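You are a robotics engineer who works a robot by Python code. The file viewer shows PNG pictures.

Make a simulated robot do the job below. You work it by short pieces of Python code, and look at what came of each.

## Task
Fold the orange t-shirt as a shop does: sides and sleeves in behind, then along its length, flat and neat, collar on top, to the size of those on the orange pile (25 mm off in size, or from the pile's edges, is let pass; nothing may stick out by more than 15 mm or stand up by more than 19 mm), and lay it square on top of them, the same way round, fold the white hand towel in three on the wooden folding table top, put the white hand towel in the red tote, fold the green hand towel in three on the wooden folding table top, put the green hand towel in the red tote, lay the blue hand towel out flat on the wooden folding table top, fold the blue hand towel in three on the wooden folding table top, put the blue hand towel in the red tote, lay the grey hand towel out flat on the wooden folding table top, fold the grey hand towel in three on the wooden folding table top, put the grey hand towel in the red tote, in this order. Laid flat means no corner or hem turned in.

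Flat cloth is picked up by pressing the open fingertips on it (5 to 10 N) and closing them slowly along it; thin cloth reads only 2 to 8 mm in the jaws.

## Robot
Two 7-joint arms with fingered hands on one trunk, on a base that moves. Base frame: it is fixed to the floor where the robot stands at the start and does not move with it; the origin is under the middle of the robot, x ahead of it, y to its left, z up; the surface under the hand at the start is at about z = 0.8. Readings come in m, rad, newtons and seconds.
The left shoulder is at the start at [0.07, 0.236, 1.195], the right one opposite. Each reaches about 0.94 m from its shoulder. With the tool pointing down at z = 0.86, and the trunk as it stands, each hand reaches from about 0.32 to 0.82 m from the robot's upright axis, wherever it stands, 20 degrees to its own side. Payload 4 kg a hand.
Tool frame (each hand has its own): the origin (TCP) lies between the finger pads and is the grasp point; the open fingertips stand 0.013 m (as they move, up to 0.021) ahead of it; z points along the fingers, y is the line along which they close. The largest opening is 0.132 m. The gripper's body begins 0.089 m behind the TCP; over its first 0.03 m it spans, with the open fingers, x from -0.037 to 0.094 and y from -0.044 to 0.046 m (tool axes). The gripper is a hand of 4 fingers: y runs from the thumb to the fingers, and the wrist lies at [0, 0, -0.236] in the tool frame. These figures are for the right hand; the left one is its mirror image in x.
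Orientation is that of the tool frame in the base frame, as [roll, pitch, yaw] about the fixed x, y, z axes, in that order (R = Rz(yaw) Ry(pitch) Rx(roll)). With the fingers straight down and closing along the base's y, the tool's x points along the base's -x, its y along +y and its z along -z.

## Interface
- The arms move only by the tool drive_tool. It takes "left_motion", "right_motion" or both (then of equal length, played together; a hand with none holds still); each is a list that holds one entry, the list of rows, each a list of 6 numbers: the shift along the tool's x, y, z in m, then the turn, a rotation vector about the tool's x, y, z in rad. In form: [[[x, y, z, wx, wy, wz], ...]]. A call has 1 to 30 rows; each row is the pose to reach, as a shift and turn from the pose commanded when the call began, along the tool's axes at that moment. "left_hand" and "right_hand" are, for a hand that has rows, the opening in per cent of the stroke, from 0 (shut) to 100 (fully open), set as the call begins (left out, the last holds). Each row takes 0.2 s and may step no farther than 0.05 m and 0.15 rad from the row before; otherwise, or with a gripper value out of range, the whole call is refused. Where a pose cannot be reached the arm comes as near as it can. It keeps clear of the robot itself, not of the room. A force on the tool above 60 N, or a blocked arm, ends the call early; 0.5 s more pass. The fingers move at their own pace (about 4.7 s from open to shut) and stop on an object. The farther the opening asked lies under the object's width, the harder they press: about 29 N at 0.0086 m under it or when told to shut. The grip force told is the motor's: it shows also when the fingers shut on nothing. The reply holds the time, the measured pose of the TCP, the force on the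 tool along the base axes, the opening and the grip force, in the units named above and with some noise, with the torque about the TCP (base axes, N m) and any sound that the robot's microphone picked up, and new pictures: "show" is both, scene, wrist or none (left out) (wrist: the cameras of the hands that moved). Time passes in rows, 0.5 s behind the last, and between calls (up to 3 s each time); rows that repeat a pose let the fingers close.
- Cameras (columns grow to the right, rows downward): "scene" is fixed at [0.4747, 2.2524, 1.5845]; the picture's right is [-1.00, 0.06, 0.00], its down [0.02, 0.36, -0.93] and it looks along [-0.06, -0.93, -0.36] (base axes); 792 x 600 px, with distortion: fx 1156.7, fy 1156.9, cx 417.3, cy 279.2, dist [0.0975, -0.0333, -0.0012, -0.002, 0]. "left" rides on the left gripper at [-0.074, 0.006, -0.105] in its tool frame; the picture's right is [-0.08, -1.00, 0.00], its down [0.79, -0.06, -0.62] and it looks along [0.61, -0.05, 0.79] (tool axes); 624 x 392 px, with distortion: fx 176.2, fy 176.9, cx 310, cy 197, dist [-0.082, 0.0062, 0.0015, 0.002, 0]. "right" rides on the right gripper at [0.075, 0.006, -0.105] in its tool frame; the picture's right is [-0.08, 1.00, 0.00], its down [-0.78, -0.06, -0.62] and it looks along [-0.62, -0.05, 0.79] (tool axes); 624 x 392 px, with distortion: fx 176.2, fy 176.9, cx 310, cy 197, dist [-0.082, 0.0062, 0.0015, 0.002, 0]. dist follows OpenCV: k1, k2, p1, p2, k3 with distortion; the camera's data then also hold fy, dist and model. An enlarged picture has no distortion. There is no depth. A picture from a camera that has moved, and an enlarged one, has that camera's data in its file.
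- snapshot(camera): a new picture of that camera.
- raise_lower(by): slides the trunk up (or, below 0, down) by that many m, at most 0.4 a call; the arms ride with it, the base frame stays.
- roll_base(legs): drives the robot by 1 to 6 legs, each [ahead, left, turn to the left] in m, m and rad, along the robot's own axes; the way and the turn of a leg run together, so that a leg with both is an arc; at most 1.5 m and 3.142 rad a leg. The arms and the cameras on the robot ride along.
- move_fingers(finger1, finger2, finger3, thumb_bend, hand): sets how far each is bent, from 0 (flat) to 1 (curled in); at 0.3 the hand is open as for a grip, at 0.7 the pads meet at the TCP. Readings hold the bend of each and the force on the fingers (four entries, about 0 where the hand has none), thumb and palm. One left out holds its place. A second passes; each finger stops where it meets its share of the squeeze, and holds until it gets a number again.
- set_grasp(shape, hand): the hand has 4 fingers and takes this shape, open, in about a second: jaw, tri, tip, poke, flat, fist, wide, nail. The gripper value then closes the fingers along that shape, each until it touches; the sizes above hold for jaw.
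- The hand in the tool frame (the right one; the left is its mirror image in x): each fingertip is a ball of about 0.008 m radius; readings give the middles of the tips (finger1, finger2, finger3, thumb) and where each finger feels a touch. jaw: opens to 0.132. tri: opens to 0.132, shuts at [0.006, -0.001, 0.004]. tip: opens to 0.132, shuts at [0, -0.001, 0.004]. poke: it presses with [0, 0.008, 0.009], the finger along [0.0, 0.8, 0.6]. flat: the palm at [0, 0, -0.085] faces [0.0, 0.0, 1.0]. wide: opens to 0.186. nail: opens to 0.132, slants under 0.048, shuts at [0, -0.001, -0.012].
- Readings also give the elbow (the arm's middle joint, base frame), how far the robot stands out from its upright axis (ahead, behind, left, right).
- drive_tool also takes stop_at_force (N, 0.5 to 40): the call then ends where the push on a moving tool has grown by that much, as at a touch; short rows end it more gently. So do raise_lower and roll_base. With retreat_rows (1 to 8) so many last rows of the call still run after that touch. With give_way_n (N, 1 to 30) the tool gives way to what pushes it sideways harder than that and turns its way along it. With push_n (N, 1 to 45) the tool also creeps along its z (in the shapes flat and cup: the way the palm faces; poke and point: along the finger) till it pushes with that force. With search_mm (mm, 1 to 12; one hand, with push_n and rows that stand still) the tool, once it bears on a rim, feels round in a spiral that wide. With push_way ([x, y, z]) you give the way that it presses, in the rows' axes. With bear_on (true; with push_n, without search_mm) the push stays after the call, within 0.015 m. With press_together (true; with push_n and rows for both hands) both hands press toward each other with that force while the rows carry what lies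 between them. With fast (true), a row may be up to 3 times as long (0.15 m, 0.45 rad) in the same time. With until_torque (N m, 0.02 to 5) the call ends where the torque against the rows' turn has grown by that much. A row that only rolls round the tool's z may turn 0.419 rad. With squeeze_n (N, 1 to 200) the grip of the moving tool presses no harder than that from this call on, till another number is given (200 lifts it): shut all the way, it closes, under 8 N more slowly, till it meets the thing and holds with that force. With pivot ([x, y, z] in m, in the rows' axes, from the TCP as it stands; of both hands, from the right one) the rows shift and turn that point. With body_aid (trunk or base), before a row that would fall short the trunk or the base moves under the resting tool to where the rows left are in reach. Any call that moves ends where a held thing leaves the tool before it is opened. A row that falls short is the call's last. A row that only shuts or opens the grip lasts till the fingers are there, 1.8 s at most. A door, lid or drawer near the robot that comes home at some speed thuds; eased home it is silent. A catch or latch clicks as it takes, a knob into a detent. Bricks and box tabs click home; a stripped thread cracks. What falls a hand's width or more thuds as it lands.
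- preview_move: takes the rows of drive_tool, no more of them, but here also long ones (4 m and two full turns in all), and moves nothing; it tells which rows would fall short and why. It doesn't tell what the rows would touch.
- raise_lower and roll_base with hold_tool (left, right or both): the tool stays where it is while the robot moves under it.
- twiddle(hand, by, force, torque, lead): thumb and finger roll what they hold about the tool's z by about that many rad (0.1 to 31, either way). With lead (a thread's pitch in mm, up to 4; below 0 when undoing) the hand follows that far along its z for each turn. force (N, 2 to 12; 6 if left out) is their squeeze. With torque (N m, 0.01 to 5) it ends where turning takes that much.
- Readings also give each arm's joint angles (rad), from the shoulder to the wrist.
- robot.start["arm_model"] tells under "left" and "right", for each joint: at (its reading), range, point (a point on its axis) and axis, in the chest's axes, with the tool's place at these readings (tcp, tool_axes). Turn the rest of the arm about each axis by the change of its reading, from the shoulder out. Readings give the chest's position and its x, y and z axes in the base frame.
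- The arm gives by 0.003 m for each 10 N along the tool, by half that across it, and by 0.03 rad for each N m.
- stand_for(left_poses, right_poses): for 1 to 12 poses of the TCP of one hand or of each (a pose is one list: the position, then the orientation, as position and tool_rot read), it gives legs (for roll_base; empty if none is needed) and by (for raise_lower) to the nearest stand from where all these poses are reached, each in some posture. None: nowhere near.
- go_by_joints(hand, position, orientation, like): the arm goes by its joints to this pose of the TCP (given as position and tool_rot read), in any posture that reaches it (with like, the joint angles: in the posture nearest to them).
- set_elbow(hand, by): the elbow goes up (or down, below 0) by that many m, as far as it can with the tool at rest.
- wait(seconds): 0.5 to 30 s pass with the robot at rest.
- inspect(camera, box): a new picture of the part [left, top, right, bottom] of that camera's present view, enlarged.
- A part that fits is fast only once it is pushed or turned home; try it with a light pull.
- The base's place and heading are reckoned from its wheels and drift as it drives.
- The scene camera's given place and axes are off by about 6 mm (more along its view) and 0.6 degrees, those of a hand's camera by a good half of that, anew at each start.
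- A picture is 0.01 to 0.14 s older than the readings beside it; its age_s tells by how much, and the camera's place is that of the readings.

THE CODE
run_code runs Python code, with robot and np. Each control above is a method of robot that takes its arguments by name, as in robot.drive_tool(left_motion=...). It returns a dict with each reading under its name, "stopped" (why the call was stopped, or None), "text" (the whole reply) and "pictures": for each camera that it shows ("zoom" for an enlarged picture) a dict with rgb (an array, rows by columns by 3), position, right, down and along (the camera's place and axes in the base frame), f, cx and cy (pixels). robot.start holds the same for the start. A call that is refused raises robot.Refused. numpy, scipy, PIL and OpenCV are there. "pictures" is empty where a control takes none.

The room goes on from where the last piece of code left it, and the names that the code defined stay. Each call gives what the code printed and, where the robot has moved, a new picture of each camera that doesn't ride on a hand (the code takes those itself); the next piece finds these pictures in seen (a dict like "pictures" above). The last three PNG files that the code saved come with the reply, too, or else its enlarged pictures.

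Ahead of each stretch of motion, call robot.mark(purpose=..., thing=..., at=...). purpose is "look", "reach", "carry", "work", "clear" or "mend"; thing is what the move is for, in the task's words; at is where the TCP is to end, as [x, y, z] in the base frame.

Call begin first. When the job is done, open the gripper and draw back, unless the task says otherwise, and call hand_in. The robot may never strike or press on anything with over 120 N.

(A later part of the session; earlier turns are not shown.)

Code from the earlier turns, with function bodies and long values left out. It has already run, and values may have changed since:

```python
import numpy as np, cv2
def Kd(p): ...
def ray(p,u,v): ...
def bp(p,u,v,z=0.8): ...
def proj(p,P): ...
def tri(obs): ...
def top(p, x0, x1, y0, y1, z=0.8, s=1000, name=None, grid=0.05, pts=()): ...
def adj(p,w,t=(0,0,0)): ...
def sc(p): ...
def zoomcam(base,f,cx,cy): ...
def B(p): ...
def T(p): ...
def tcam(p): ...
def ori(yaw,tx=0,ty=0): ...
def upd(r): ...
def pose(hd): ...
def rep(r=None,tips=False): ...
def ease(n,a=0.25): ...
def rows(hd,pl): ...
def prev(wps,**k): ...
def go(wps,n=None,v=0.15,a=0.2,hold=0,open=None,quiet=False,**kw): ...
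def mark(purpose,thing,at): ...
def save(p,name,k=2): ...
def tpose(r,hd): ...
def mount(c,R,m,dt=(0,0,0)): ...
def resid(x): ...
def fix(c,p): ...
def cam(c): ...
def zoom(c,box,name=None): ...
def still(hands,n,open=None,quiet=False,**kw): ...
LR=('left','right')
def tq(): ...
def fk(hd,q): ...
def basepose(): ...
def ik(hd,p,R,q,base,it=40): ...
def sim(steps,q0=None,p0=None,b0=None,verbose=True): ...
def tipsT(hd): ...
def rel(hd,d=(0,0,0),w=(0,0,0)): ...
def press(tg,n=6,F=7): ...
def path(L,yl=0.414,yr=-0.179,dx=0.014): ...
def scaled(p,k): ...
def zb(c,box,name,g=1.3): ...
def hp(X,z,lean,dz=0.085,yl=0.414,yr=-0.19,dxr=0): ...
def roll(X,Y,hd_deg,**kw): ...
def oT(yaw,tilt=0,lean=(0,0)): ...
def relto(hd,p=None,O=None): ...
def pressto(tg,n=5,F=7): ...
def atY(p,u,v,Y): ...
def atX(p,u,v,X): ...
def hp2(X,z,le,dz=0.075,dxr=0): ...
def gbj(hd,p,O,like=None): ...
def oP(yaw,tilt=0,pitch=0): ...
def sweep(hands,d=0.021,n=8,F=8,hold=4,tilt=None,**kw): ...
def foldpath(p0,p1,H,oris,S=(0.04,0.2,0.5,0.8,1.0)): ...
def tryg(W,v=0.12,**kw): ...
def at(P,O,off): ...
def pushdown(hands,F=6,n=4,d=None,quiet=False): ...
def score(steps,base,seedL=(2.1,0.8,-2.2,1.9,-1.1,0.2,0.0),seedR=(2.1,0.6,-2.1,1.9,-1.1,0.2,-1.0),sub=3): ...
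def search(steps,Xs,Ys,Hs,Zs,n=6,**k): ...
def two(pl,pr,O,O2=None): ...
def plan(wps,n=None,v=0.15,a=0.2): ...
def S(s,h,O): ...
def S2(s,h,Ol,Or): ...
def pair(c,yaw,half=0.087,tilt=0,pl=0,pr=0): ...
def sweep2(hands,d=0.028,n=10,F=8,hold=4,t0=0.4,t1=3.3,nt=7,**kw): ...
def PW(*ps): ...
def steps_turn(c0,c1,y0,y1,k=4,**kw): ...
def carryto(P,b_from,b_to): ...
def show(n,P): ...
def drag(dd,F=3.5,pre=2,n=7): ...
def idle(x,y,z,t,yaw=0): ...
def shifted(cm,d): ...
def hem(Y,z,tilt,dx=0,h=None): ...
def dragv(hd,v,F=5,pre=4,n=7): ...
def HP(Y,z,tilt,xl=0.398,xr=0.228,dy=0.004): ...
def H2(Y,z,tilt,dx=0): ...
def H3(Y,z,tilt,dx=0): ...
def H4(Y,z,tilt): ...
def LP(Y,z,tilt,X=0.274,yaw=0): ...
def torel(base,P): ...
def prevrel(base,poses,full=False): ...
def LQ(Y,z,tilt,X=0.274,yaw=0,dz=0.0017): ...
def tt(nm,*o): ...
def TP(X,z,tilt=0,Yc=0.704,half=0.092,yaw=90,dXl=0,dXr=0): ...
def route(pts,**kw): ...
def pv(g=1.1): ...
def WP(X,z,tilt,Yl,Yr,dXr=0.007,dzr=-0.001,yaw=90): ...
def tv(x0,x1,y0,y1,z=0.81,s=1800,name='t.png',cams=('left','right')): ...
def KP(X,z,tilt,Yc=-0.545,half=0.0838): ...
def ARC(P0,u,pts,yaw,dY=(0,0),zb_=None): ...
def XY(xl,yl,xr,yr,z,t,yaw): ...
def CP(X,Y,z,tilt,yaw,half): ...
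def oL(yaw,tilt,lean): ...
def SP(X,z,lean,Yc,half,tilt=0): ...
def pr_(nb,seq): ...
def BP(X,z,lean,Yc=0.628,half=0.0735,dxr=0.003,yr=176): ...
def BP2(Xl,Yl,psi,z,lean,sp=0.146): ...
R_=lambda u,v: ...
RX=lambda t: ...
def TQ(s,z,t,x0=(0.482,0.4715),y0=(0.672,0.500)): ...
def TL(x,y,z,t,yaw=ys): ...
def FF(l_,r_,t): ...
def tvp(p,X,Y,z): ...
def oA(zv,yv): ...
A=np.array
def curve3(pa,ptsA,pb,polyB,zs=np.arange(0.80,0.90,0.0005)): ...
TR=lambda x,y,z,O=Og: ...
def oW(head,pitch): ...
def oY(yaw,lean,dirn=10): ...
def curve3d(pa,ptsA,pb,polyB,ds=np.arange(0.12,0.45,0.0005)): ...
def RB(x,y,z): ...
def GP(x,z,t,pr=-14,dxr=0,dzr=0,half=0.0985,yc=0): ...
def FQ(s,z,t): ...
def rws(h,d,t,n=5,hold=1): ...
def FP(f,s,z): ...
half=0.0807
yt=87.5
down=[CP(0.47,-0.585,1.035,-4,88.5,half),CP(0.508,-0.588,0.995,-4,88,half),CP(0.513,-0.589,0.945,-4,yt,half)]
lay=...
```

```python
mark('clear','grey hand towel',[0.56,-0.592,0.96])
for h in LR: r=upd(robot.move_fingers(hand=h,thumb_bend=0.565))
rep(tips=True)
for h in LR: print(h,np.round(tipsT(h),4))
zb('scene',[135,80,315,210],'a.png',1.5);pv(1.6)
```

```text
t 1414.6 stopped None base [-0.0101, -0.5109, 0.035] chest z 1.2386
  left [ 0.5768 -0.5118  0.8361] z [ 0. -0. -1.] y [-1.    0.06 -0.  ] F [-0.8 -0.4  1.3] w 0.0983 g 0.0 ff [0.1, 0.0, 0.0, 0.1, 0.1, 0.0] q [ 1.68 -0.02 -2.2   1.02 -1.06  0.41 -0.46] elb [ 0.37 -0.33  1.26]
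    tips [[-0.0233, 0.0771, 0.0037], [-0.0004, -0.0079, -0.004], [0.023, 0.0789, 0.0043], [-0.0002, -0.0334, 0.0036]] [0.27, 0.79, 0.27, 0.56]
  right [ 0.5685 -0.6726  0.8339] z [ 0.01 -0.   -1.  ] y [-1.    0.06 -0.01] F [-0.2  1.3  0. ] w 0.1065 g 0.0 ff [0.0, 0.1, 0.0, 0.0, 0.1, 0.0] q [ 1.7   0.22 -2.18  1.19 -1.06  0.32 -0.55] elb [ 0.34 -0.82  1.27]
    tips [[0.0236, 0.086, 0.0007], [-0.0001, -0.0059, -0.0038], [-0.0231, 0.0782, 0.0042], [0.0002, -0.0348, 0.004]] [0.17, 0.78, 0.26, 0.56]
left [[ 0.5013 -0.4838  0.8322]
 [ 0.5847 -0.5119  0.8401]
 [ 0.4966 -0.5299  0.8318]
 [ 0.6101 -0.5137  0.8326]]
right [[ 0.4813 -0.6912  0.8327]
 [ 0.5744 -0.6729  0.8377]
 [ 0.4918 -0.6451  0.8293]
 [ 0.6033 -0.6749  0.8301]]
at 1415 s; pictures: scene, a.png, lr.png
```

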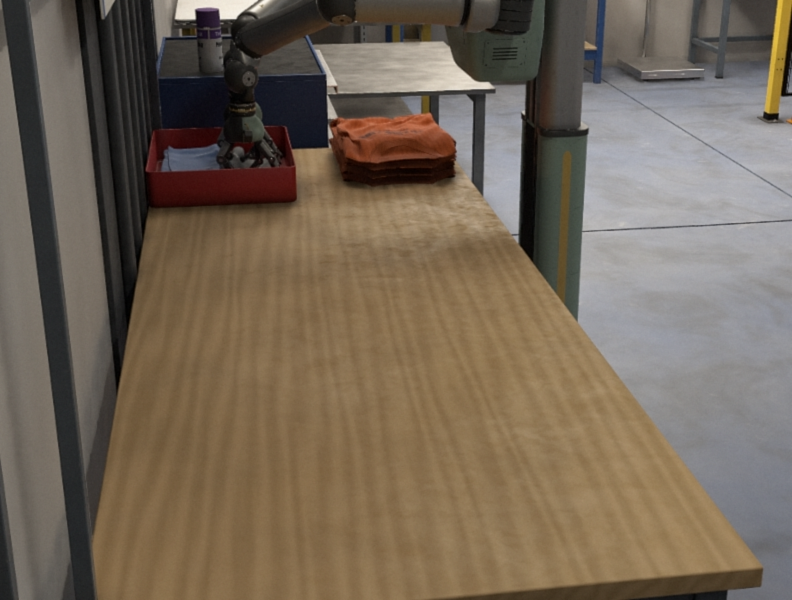

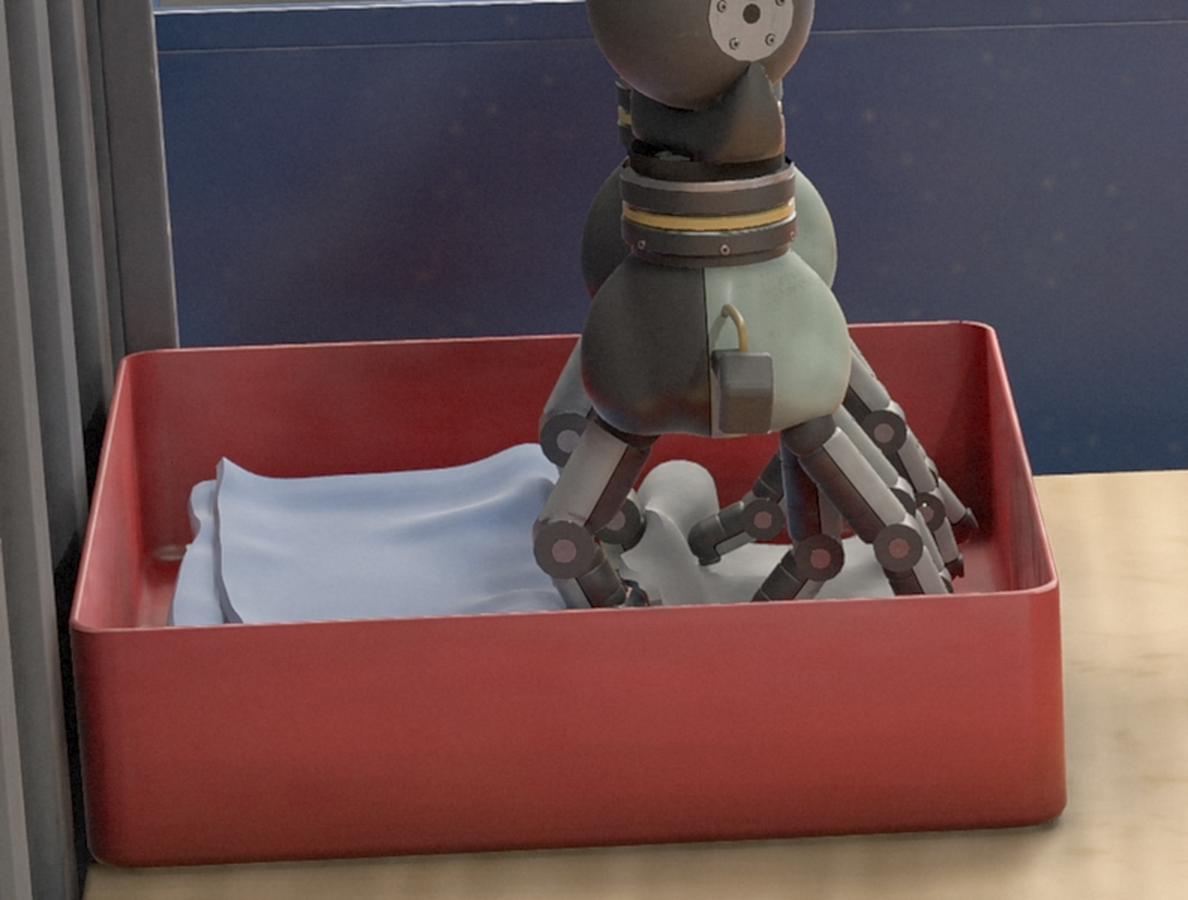

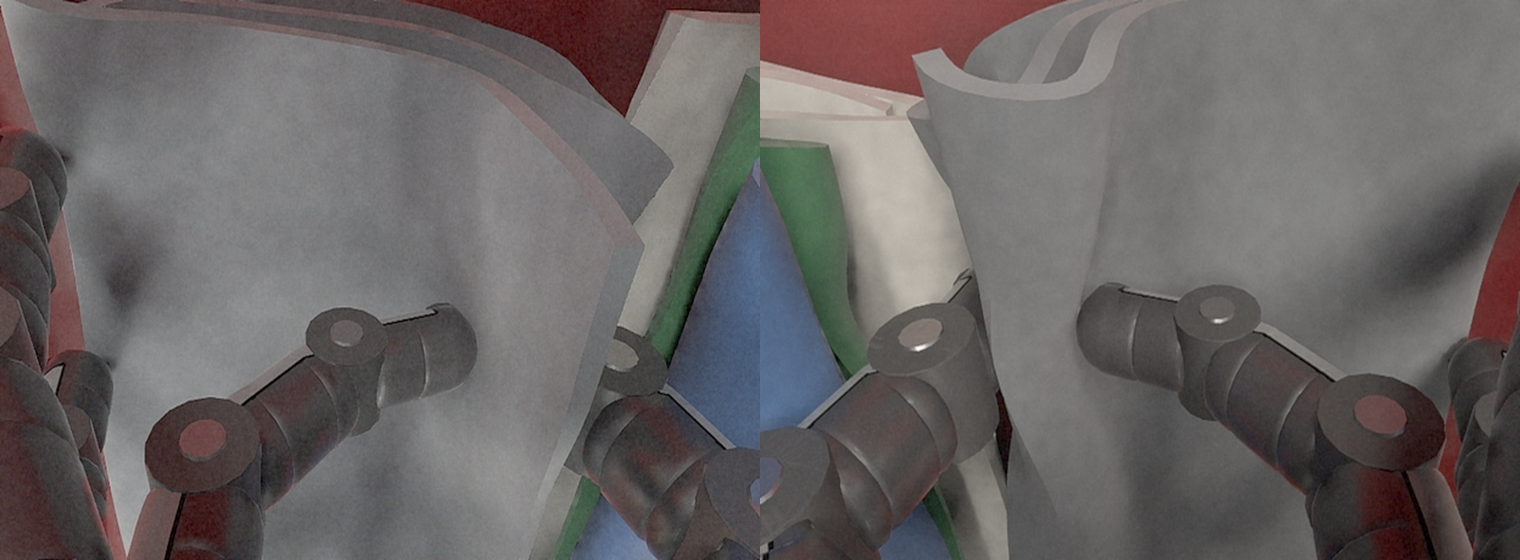

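```python
q={h:pose(h) for h in LR}
tryg({h:[(q[h][0]+[0.006,0,0.010],q[h][1]),(q[h][0]+[0.013,0,0.024],q[h][1])] for h in LR},n=3,quiet=True)
tryg({h:[(q[h][0]+[0.020,0,0.045],q[h][1]),(q[h][0]+[0.020,0,0.075],q[h][1]),(q[h][0]+[0.0,0,0.12],q[h][1]),(q[h][0]+[-0.03,0,0.15],q[h][1])] for h in LR},v=0.10,open=60,squeeze_n=200)
zb('scene',[135,80,315,210],'a.png',1.5);tv(0.40,0.86,-0.84,-0.36,z=0.825,s=1600)
```

```text
t 1418.1 stopped None base [-0.0101, -0.5109, 0.035] chest z 1.2391
  left [ 0.5468 -0.5119  0.9866] z [ 0. -0. -1.] y [-1.    0.06 -0.  ] F [-1.2 -0.1  1.5] w 0.0794 g 0.1 ff [0.0, 0.0, 0.0, 0.1, 0.0, 0.0] q [ 1.95  0.09 -2.04  1.28 -1.26  0.48 -0.39] elb [ 0.35 -0.29  1.36]
  right [ 0.5392 -0.6733  0.9837] z [-0.  0. -1.] y [-1.    0.06  0.  ] F [-0.2  0.3  0.3] w 0.0792 g 0.1 ff [0.1, 0.0, 0.0, 0.0, 0.1, 0.1] q [ 1.98  0.32 -2.08  1.43 -1.25  0.44 -0.49] elb [ 0.31 -0.85  1.36]
at 1418 s; pictures: scene, a.png, t.png
```

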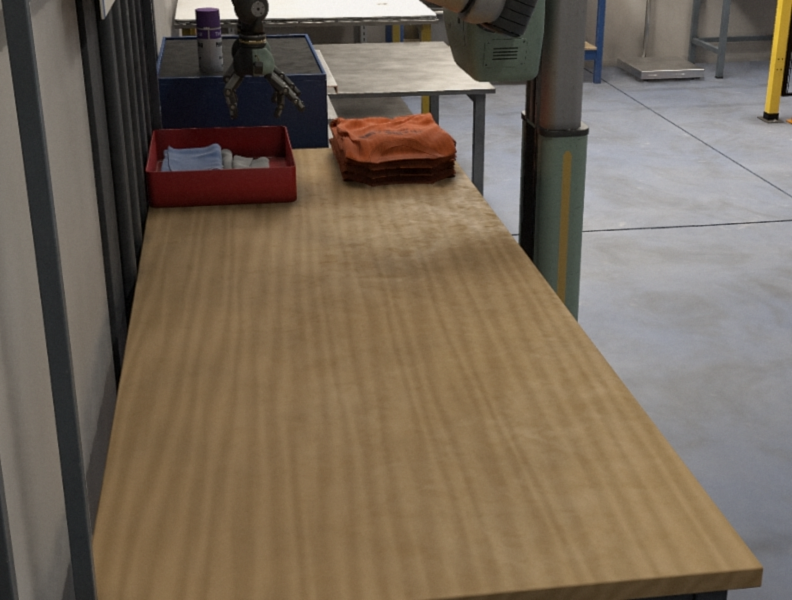

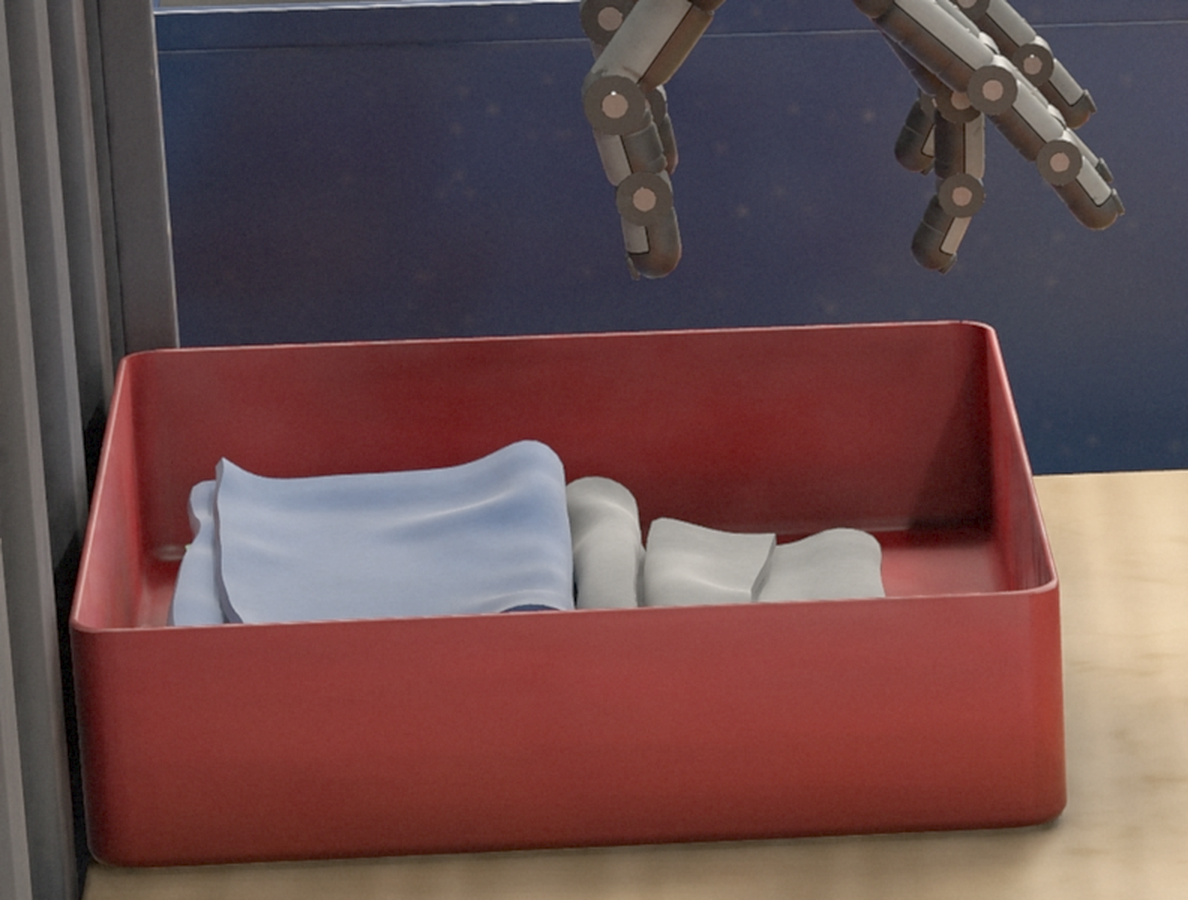

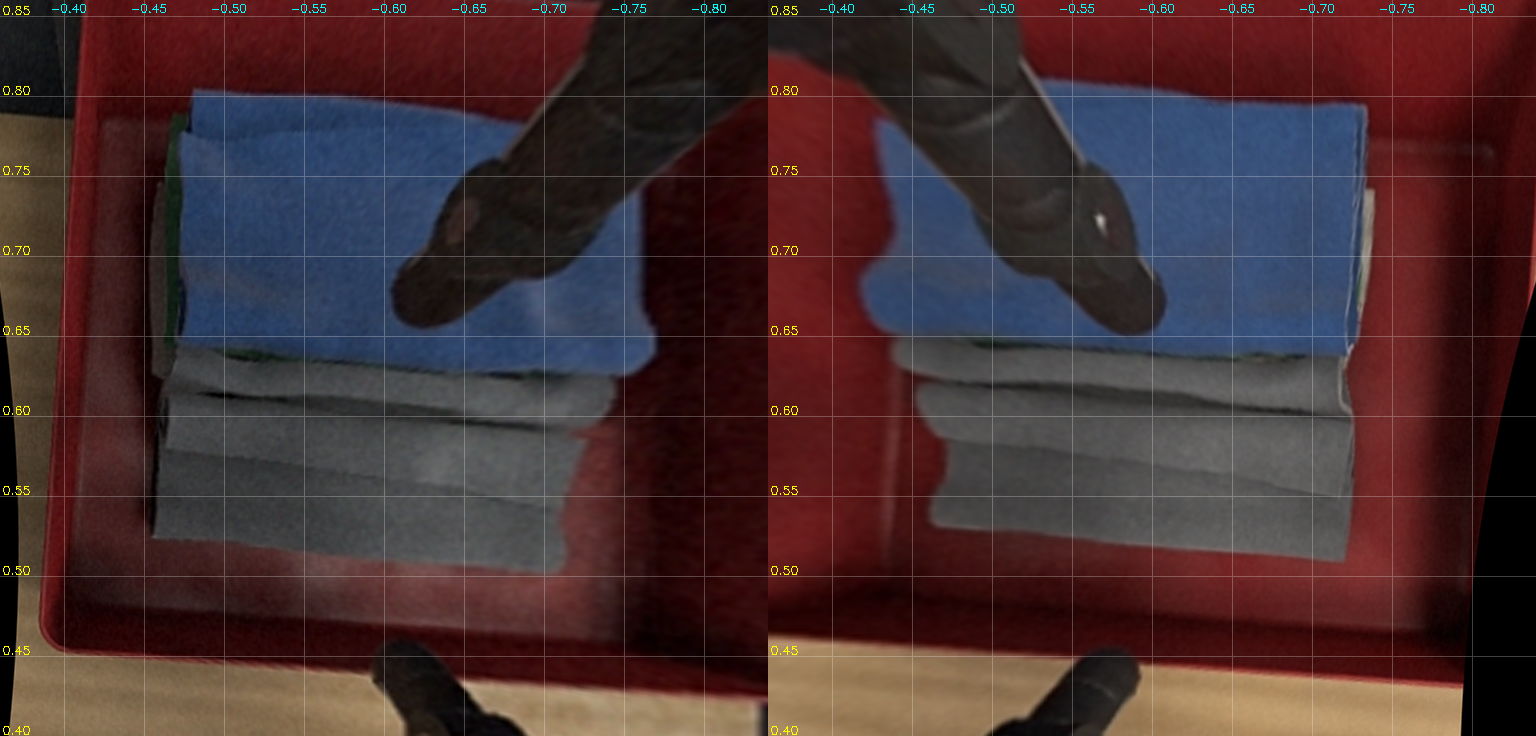

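```python
a=zb('left',[250,55,400,190],'l.png',1.7);b=zb('right',[225,50,375,185],'r.png',1.7)
tv(0.44,0.70,-0.76,-0.42,z=0.832,s=2300)
```

```text
at 1418 s; pictures: l.png, r.png, t.png
```

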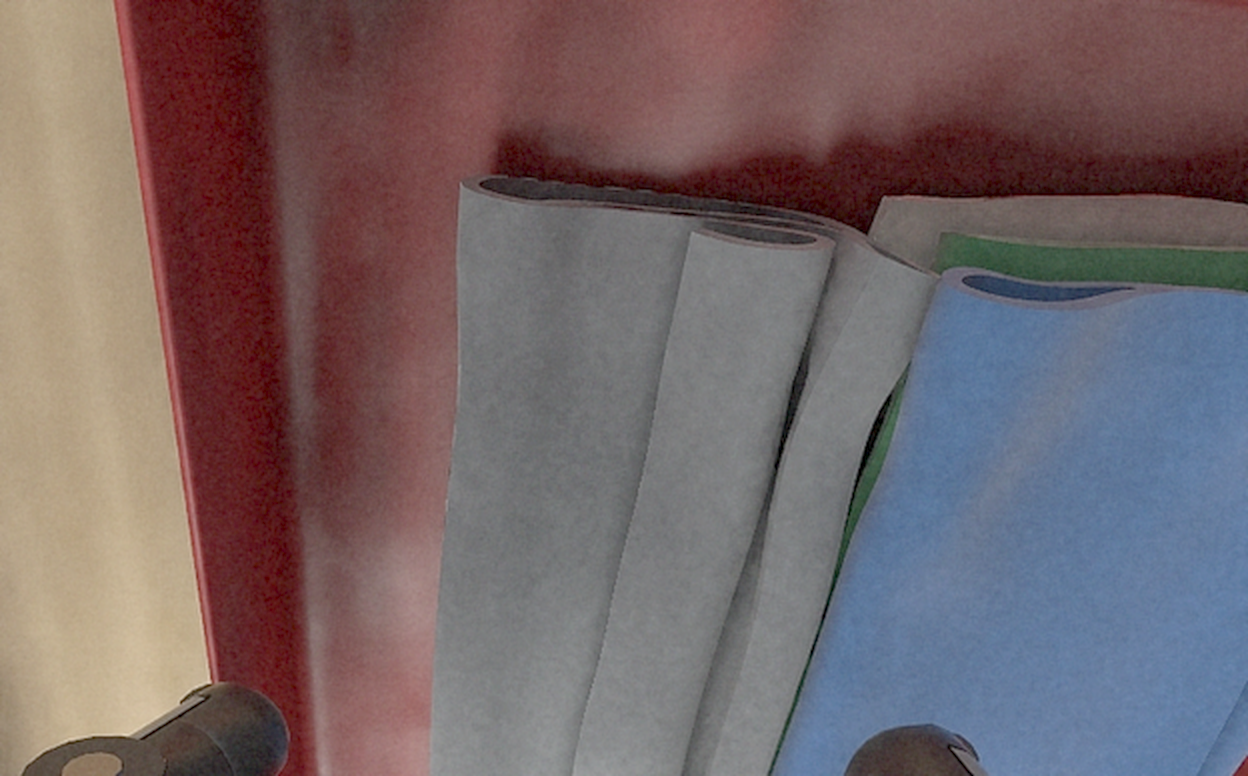

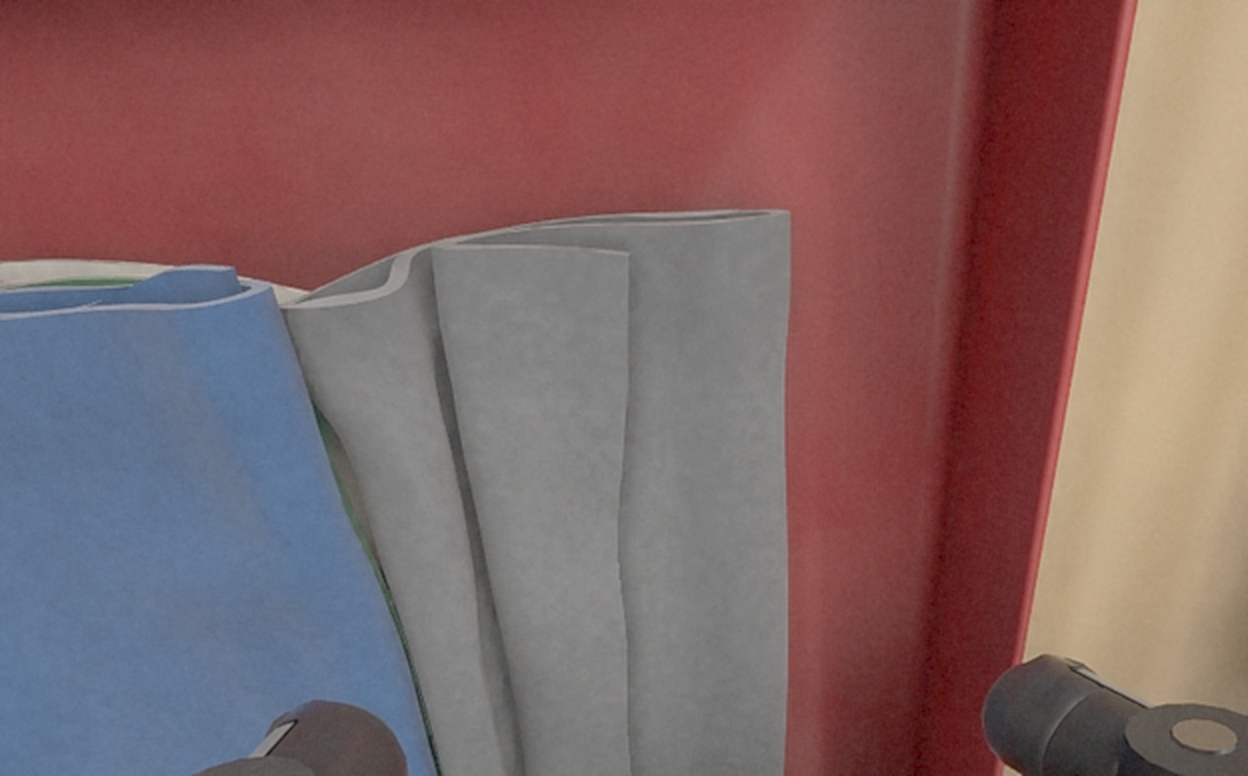

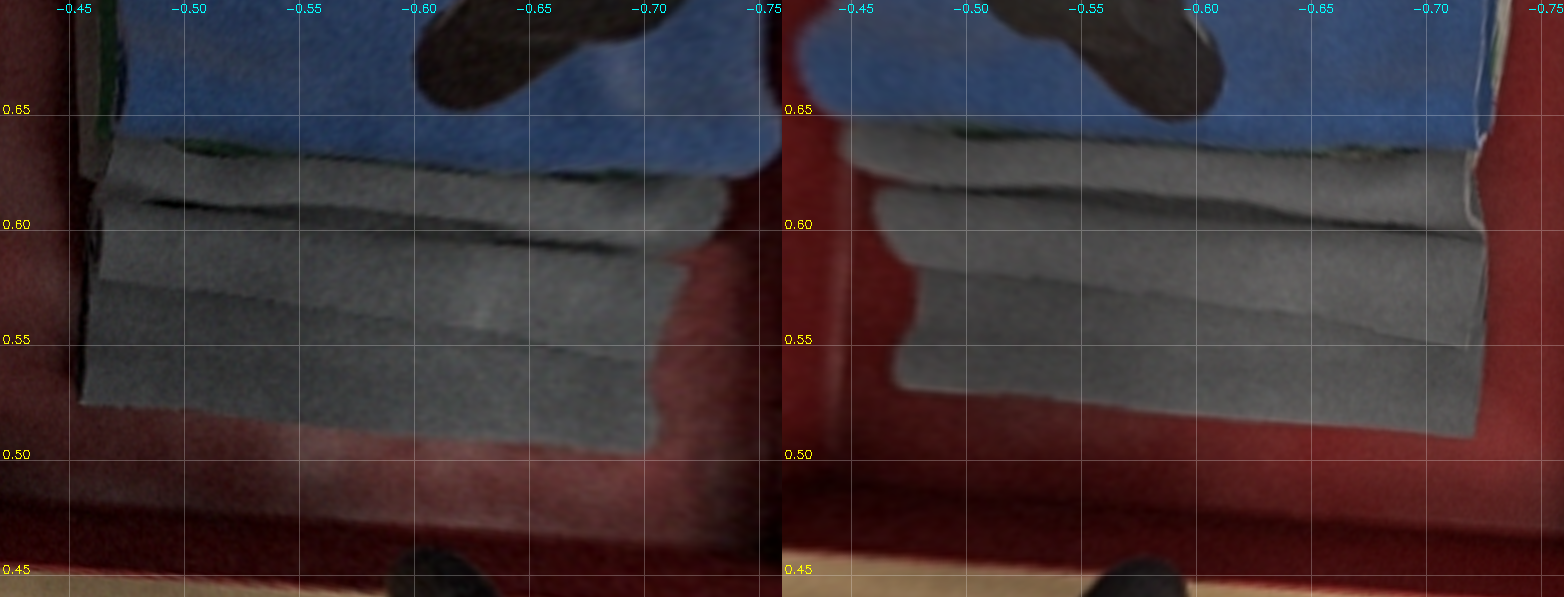

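```python
Om=oP(-7.0,-0.6)
Pm=A([0.551,-0.595,0.8315])
mark('mend','grey hand towel',Pm)
W={'left':[(A([0.50,-0.42,1.02]),oP(87,0)),(A([0.42,-0.32,1.05]),oP(87,0)),(A([0.37,-0.28,1.06]),oP(87,0))],
   'right':[(A([0.543,-0.655,0.975]),oP(55,0)),(A([0.549,-0.615,0.945]),oP(15,0)),(Pm+[0,0,0.07],Om)]}
prev(W,a=0.14)
```

```text
every row is in reach
left fingertips at the last pose, as now bent (base frame): [[0.292, -0.226, 1.071], [0.347, -0.247, 1.053], [0.293, -0.272, 1.071], [0.444, -0.243, 1.055]]
right fingertips at the last pose, as now bent (base frame): [[0.583, -0.443, 0.91], [0.604, -0.495, 0.897], [0.629, -0.439, 0.916], [0.602, -0.59, 0.897]]
at 1418 s; pictures: scene
```

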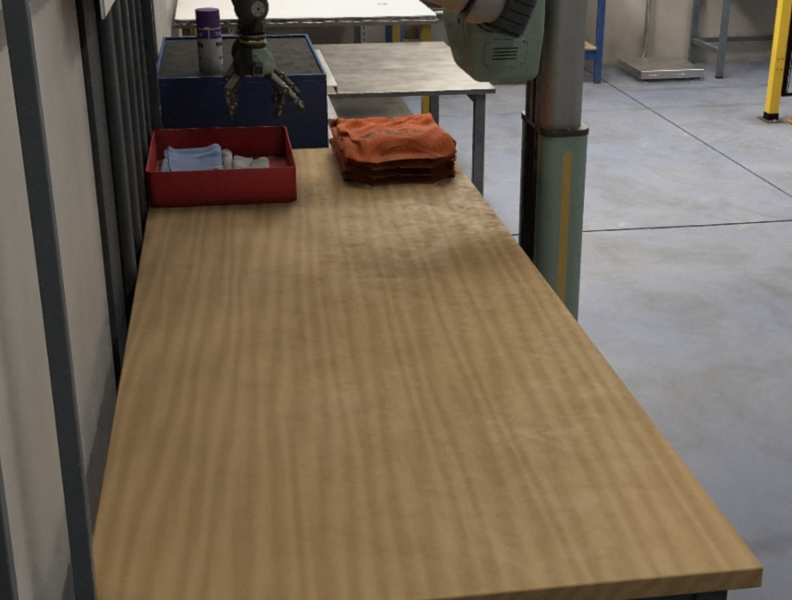

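```python
W={'left':W['left']+[W['left'][-1]],'right':W['right']+[(Pm+[0,0,0.028],Om)]}
tryg(W,v=0.12,a=0.14,open={'right':88})
print(np.round(tipsT('right'),4))
zb('scene',[135,60,335,210],'a.png',1.5);tv(0.42,0.72,-0.80,-0.40,z=0.828,s=2300,cams=('right',));zb('right',[190,70,430,260],'r.png',1.7)
```

```text
t 1424.1 stopped None base [-0.0101, -0.5109, 0.035] chest z 1.2382
  left [ 0.3712 -0.2806  1.0588] z [-0. -0. -1.] y [-1.    0.05  0.  ] F [-1.1 -0.1  1.4] w 0.0794 g 0.0 ff [0.0, 0.0, 0.0, 0.0, 0.1, 0.0] q [ 2.42  0.87 -2.14  2.26 -1.33  0.48 -0.28] elb [ 0.21 -0.04  1.41]
  right [ 0.5512 -0.5946  0.86  ] z [ 0.01  0.01 -1.  ] y [0.12 0.99 0.01] F [-0.5  0.4  0.5] w 0.1159 g 0.0 ff [0.0, 0.0, 0.0, 0.0, 0.1, 0.1] q [ 1.68  0.13 -2.02  1.2  -1.19  0.25  1.15] elb [ 0.35 -0.78  1.26]
[[ 0.5402 -0.4952  0.8685]
 [ 0.5591 -0.5294  0.8543]
 [ 0.5861 -0.4949  0.8734]
 [ 0.5437 -0.6625  0.8561]]
at 1424 s; pictures: scene, a.png, t.png, r.png
```

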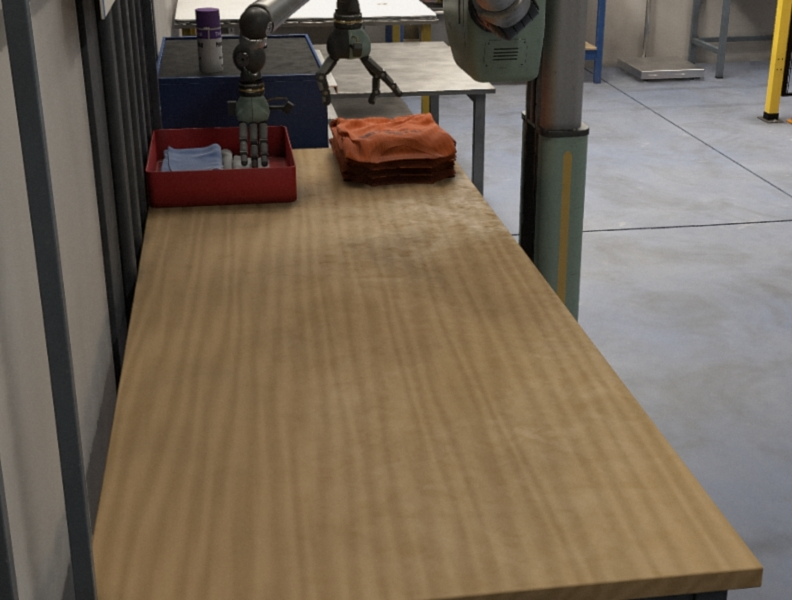

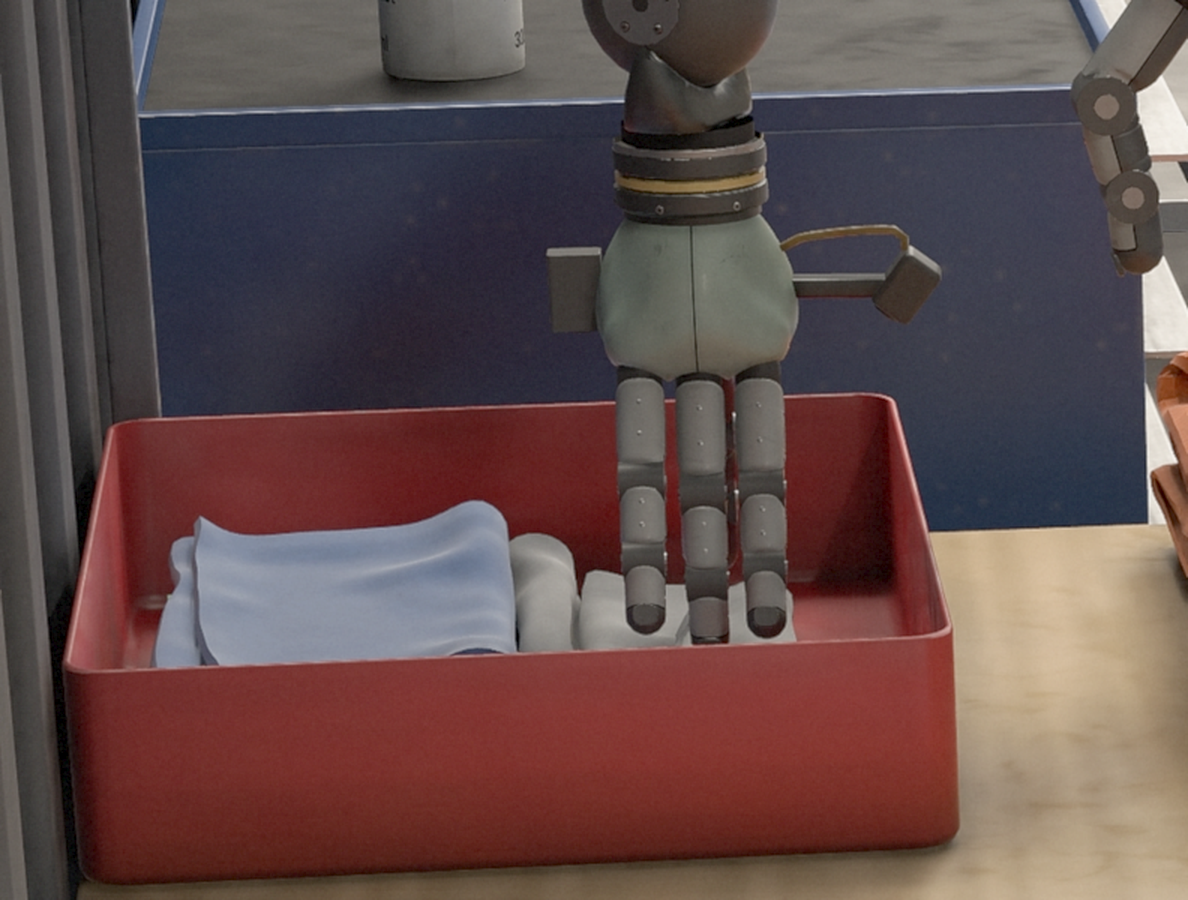

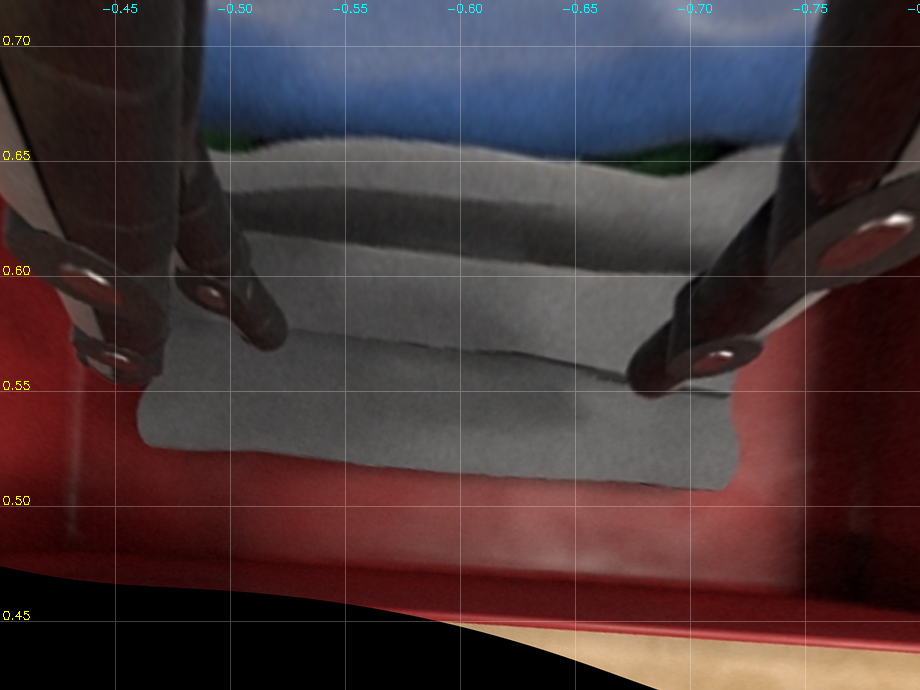

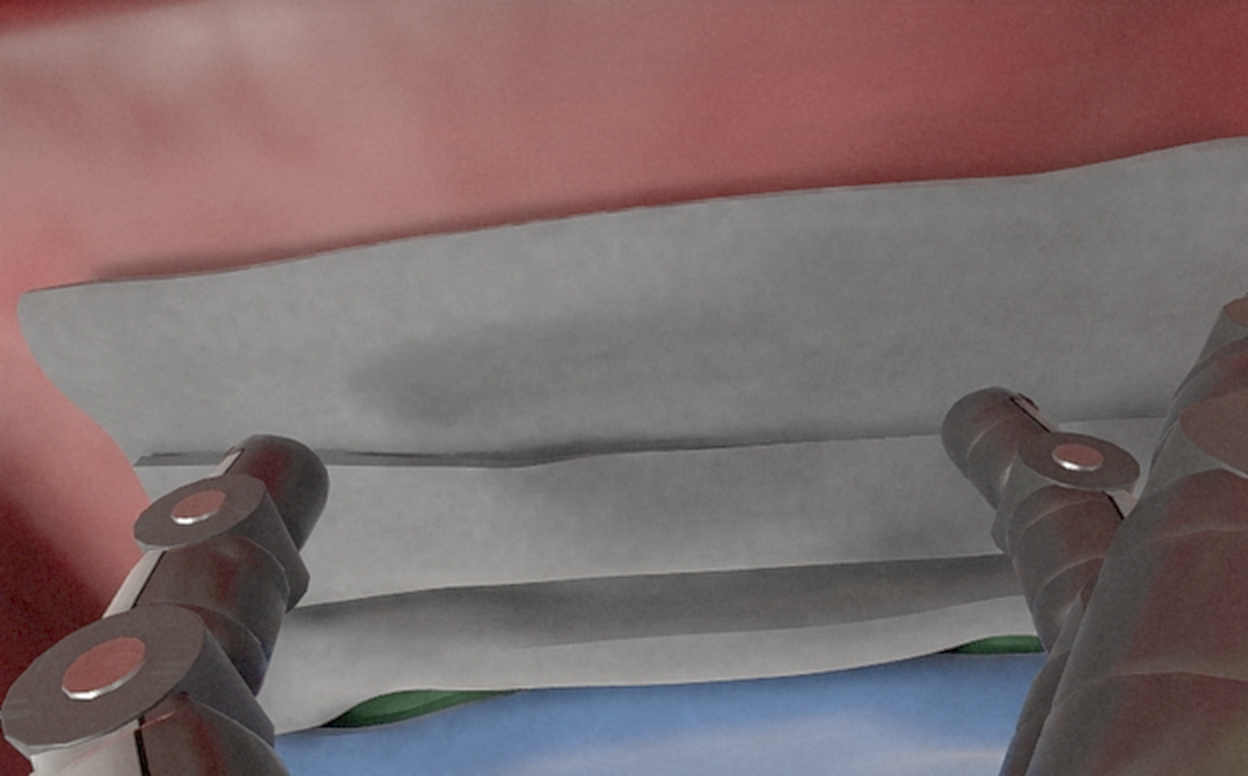

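```python
Om=oP(-7.0,-1.3)
tryg({'right':[(A([0.550,-0.595,0.8305]),Om)]},n=3,quiet=True)
drag({'right':[-0.040,0.002,0]},F=3.5,pre=3,n=7);tq()
print(np.round(tipsT('right'),4))
zb('scene',[135,60,335,210],'a.png',1.5);tv(0.42,0.72,-0.80,-0.40,z=0.828,s=2300,cams=('right',));zb('right',[190,90,430,280],'r.png',1.7)
```

```text
t 1427.7 stopped None base [-0.0101, -0.5109, 0.035] chest z 1.2382
  left [ 0.371  -0.2803  1.0588] z [-0. -0. -1.] y [-1.    0.05  0.  ] F [-0.9 -0.   1.3] w 0.0794 g 0.0 ff [0.0, 0.0, 0.1, 0.0, 0.0, 0.2] q [ 2.42  0.87 -2.15  2.25 -1.33  0.48 -0.28] elb [ 0.21 -0.04  1.41]
  right [ 0.5098 -0.5932  0.8272] z [-0.    0.02 -1.  ] y [0.12 0.99 0.02] F [1.  0.6 3. ] w 0.1173 g 0.0 ff [0.0, 0.0, 0.0, 0.0, 0.0, 0.1] q [ 1.62  0.21 -1.98  1.37 -1.16  0.14  1.24] elb [ 0.34 -0.81  1.24]
   left tool torque [ 0.17 -0.   -0.02] tool F [ 0.1  0.9 -1.3]
   right tool torque [ 0.22 -0.1  -0.04] tool F [-0.9  0.8 -3. ]
[[ 0.4995 -0.4939  0.8371]
 [ 0.5179 -0.5274  0.8233]
 [ 0.5455 -0.4939  0.8416]
 [ 0.5018 -0.661   0.8224]]
at 1428 s; pictures: scene, a.png, t.png, r.png
```

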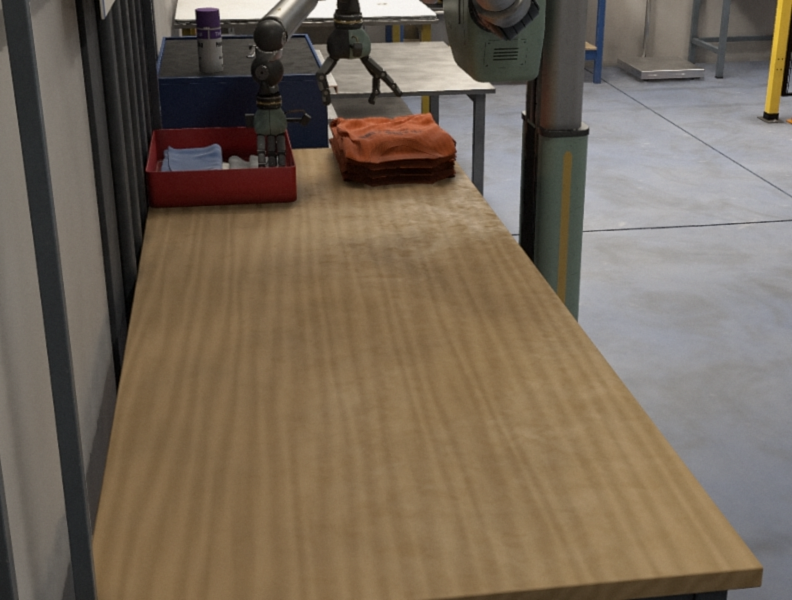

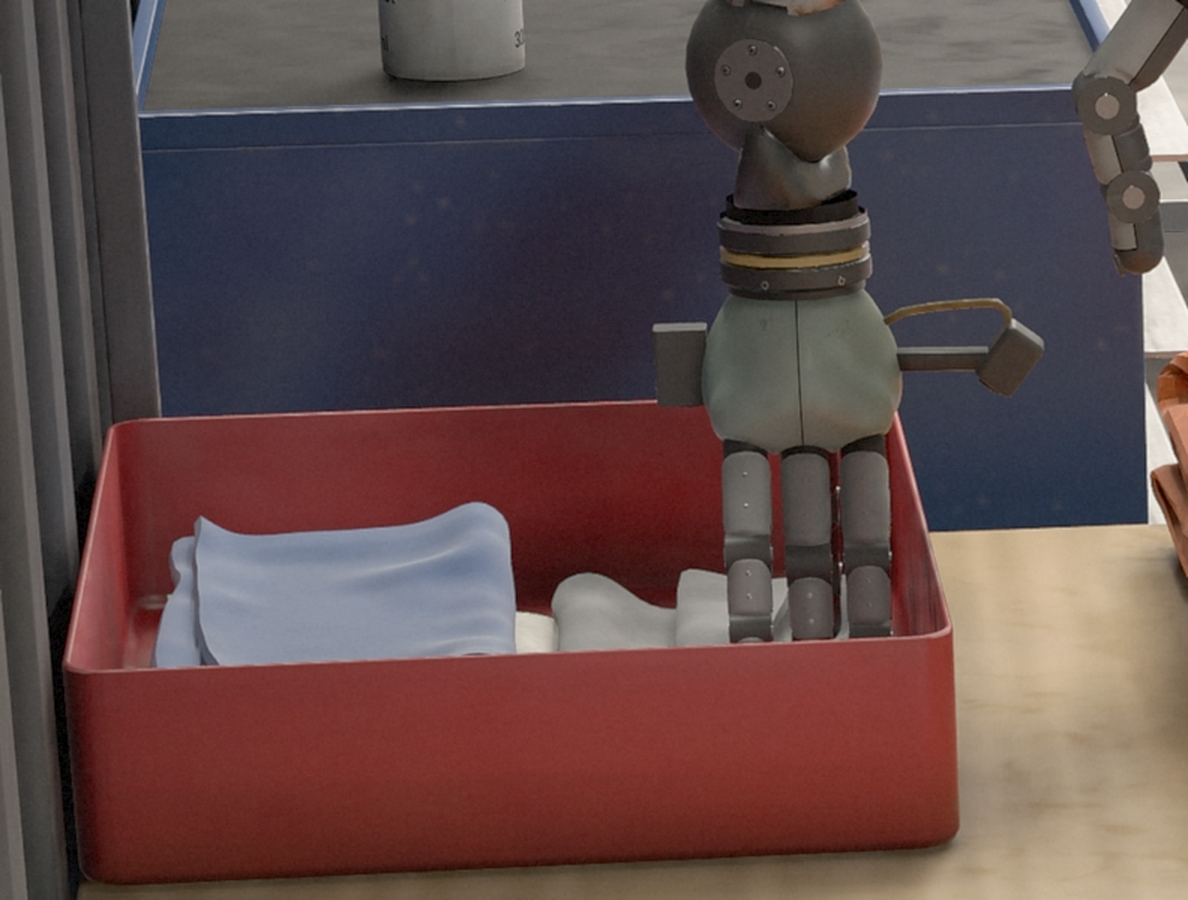

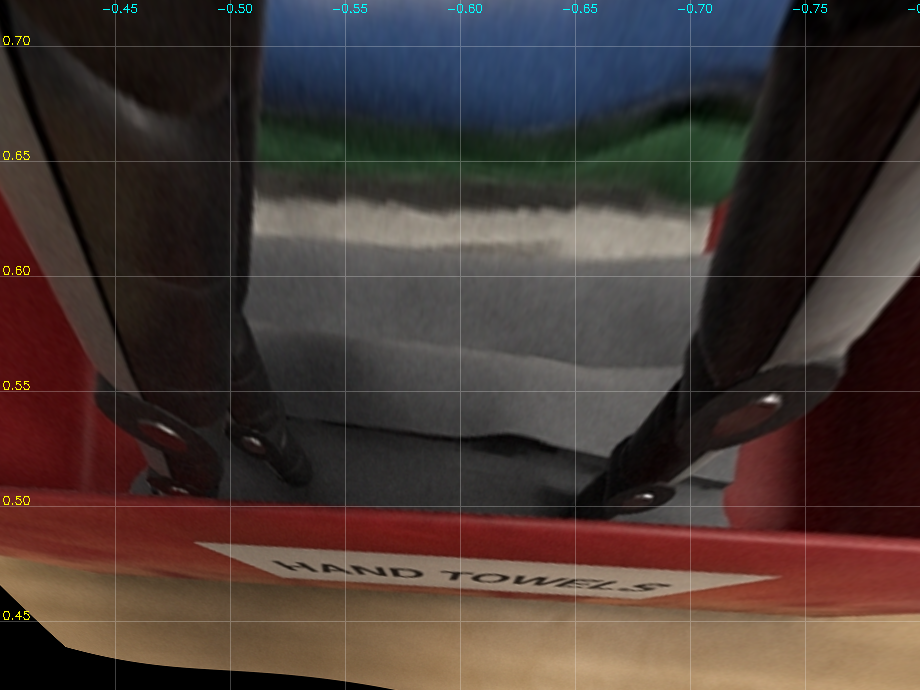

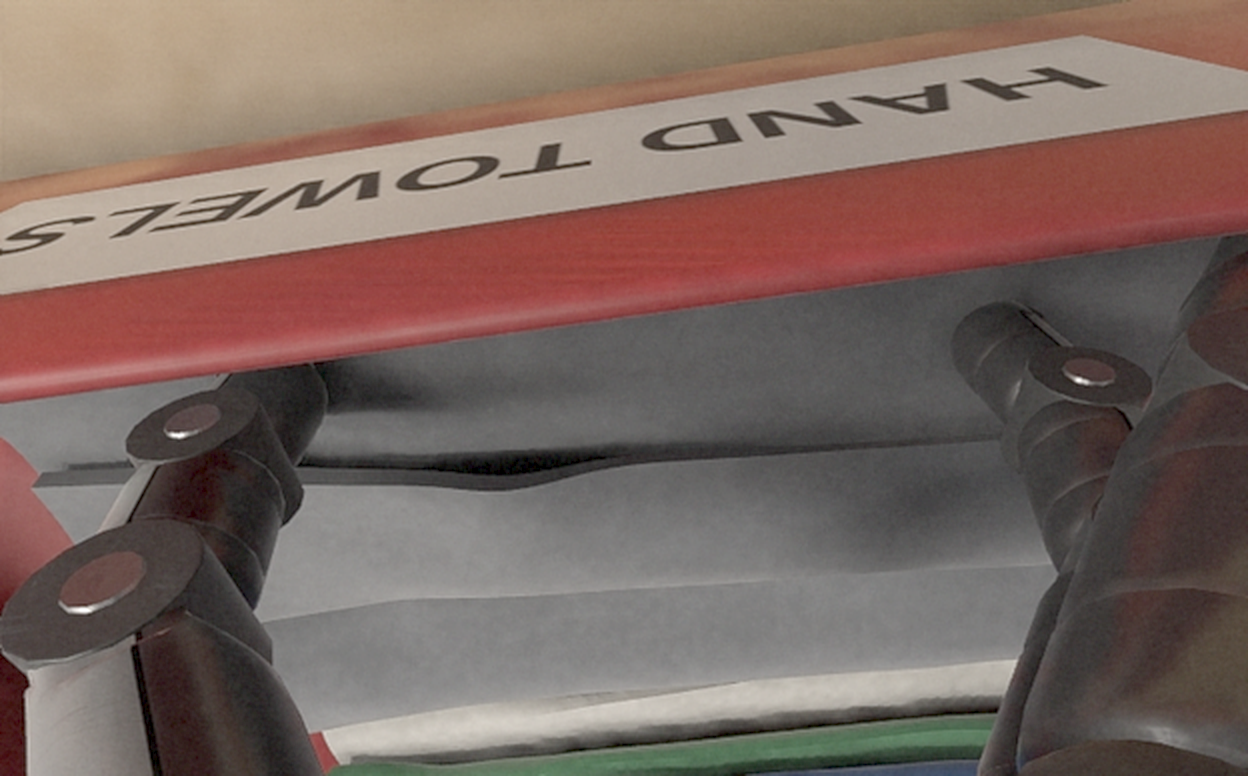

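```python
p0=pose('right')[0].copy();ux=A([0.995,-0.10,0]);Om=oP(-7.0,-1.0)
def S_(s,z): return (A([p0[0]+ux[0]*s,p0[1]+ux[1]*s,z]),Om)
tryg({'right':[S_(0.0,0.836),S_(0.012,0.8358),S_(0.030,0.8365),S_(0.048,0.8385)]},v=0.04);tq()
print(np.round(tipsT('right'),4))
zb('scene',[135,60,335,210],'a.png',1.5);tv(0.42,0.72,-0.80,-0.40,z=0.828,s=2300,cams=('right',));zb('right',[190,90,430,280],'r.png',1.7)
```

```text
t 1429.8 stopped None base [-0.0101, -0.5109, 0.035] chest z 1.2382
  left [ 0.3711 -0.2803  1.0588] z [-0. -0. -1.] y [-1.    0.05  0.  ] F [-1.1  0.   1.2] w 0.0794 g 0.1 ff [0.0, 0.0, 0.0, 0.0, 0.1, 0.0] q [ 2.43  0.87 -2.14  2.26 -1.33  0.48 -0.28] elb [ 0.21 -0.04  1.41]
  right [ 0.5574 -0.5979  0.8373] z [ 0.01  0.02 -1.  ] y [0.12 0.99 0.02] F [-0.8  0.2  0.4] w 0.117 g 0.0 ff [0.0, 0.1, 0.1, 0.1, 0.1, 0.0] q [ 1.63  0.13 -2.01  1.13 -1.18  0.23  1.11] elb [ 0.35 -0.78  1.25]
   left tool torque [ 0.21 -0.01 -0.02] tool F [ 0.1  1.1 -1.2]
   right tool torque [-0.   -0.15  0.02] tool F [ 0.8  0.1 -0.4]
[[ 0.5471 -0.4985  0.8469]
 [ 0.565  -0.5318  0.8326]
 [ 0.5931 -0.4986  0.8518]
 [ 0.5495 -0.6657  0.8326]]
at 1430 s; pictures: scene, a.png, t.png, r.png
```

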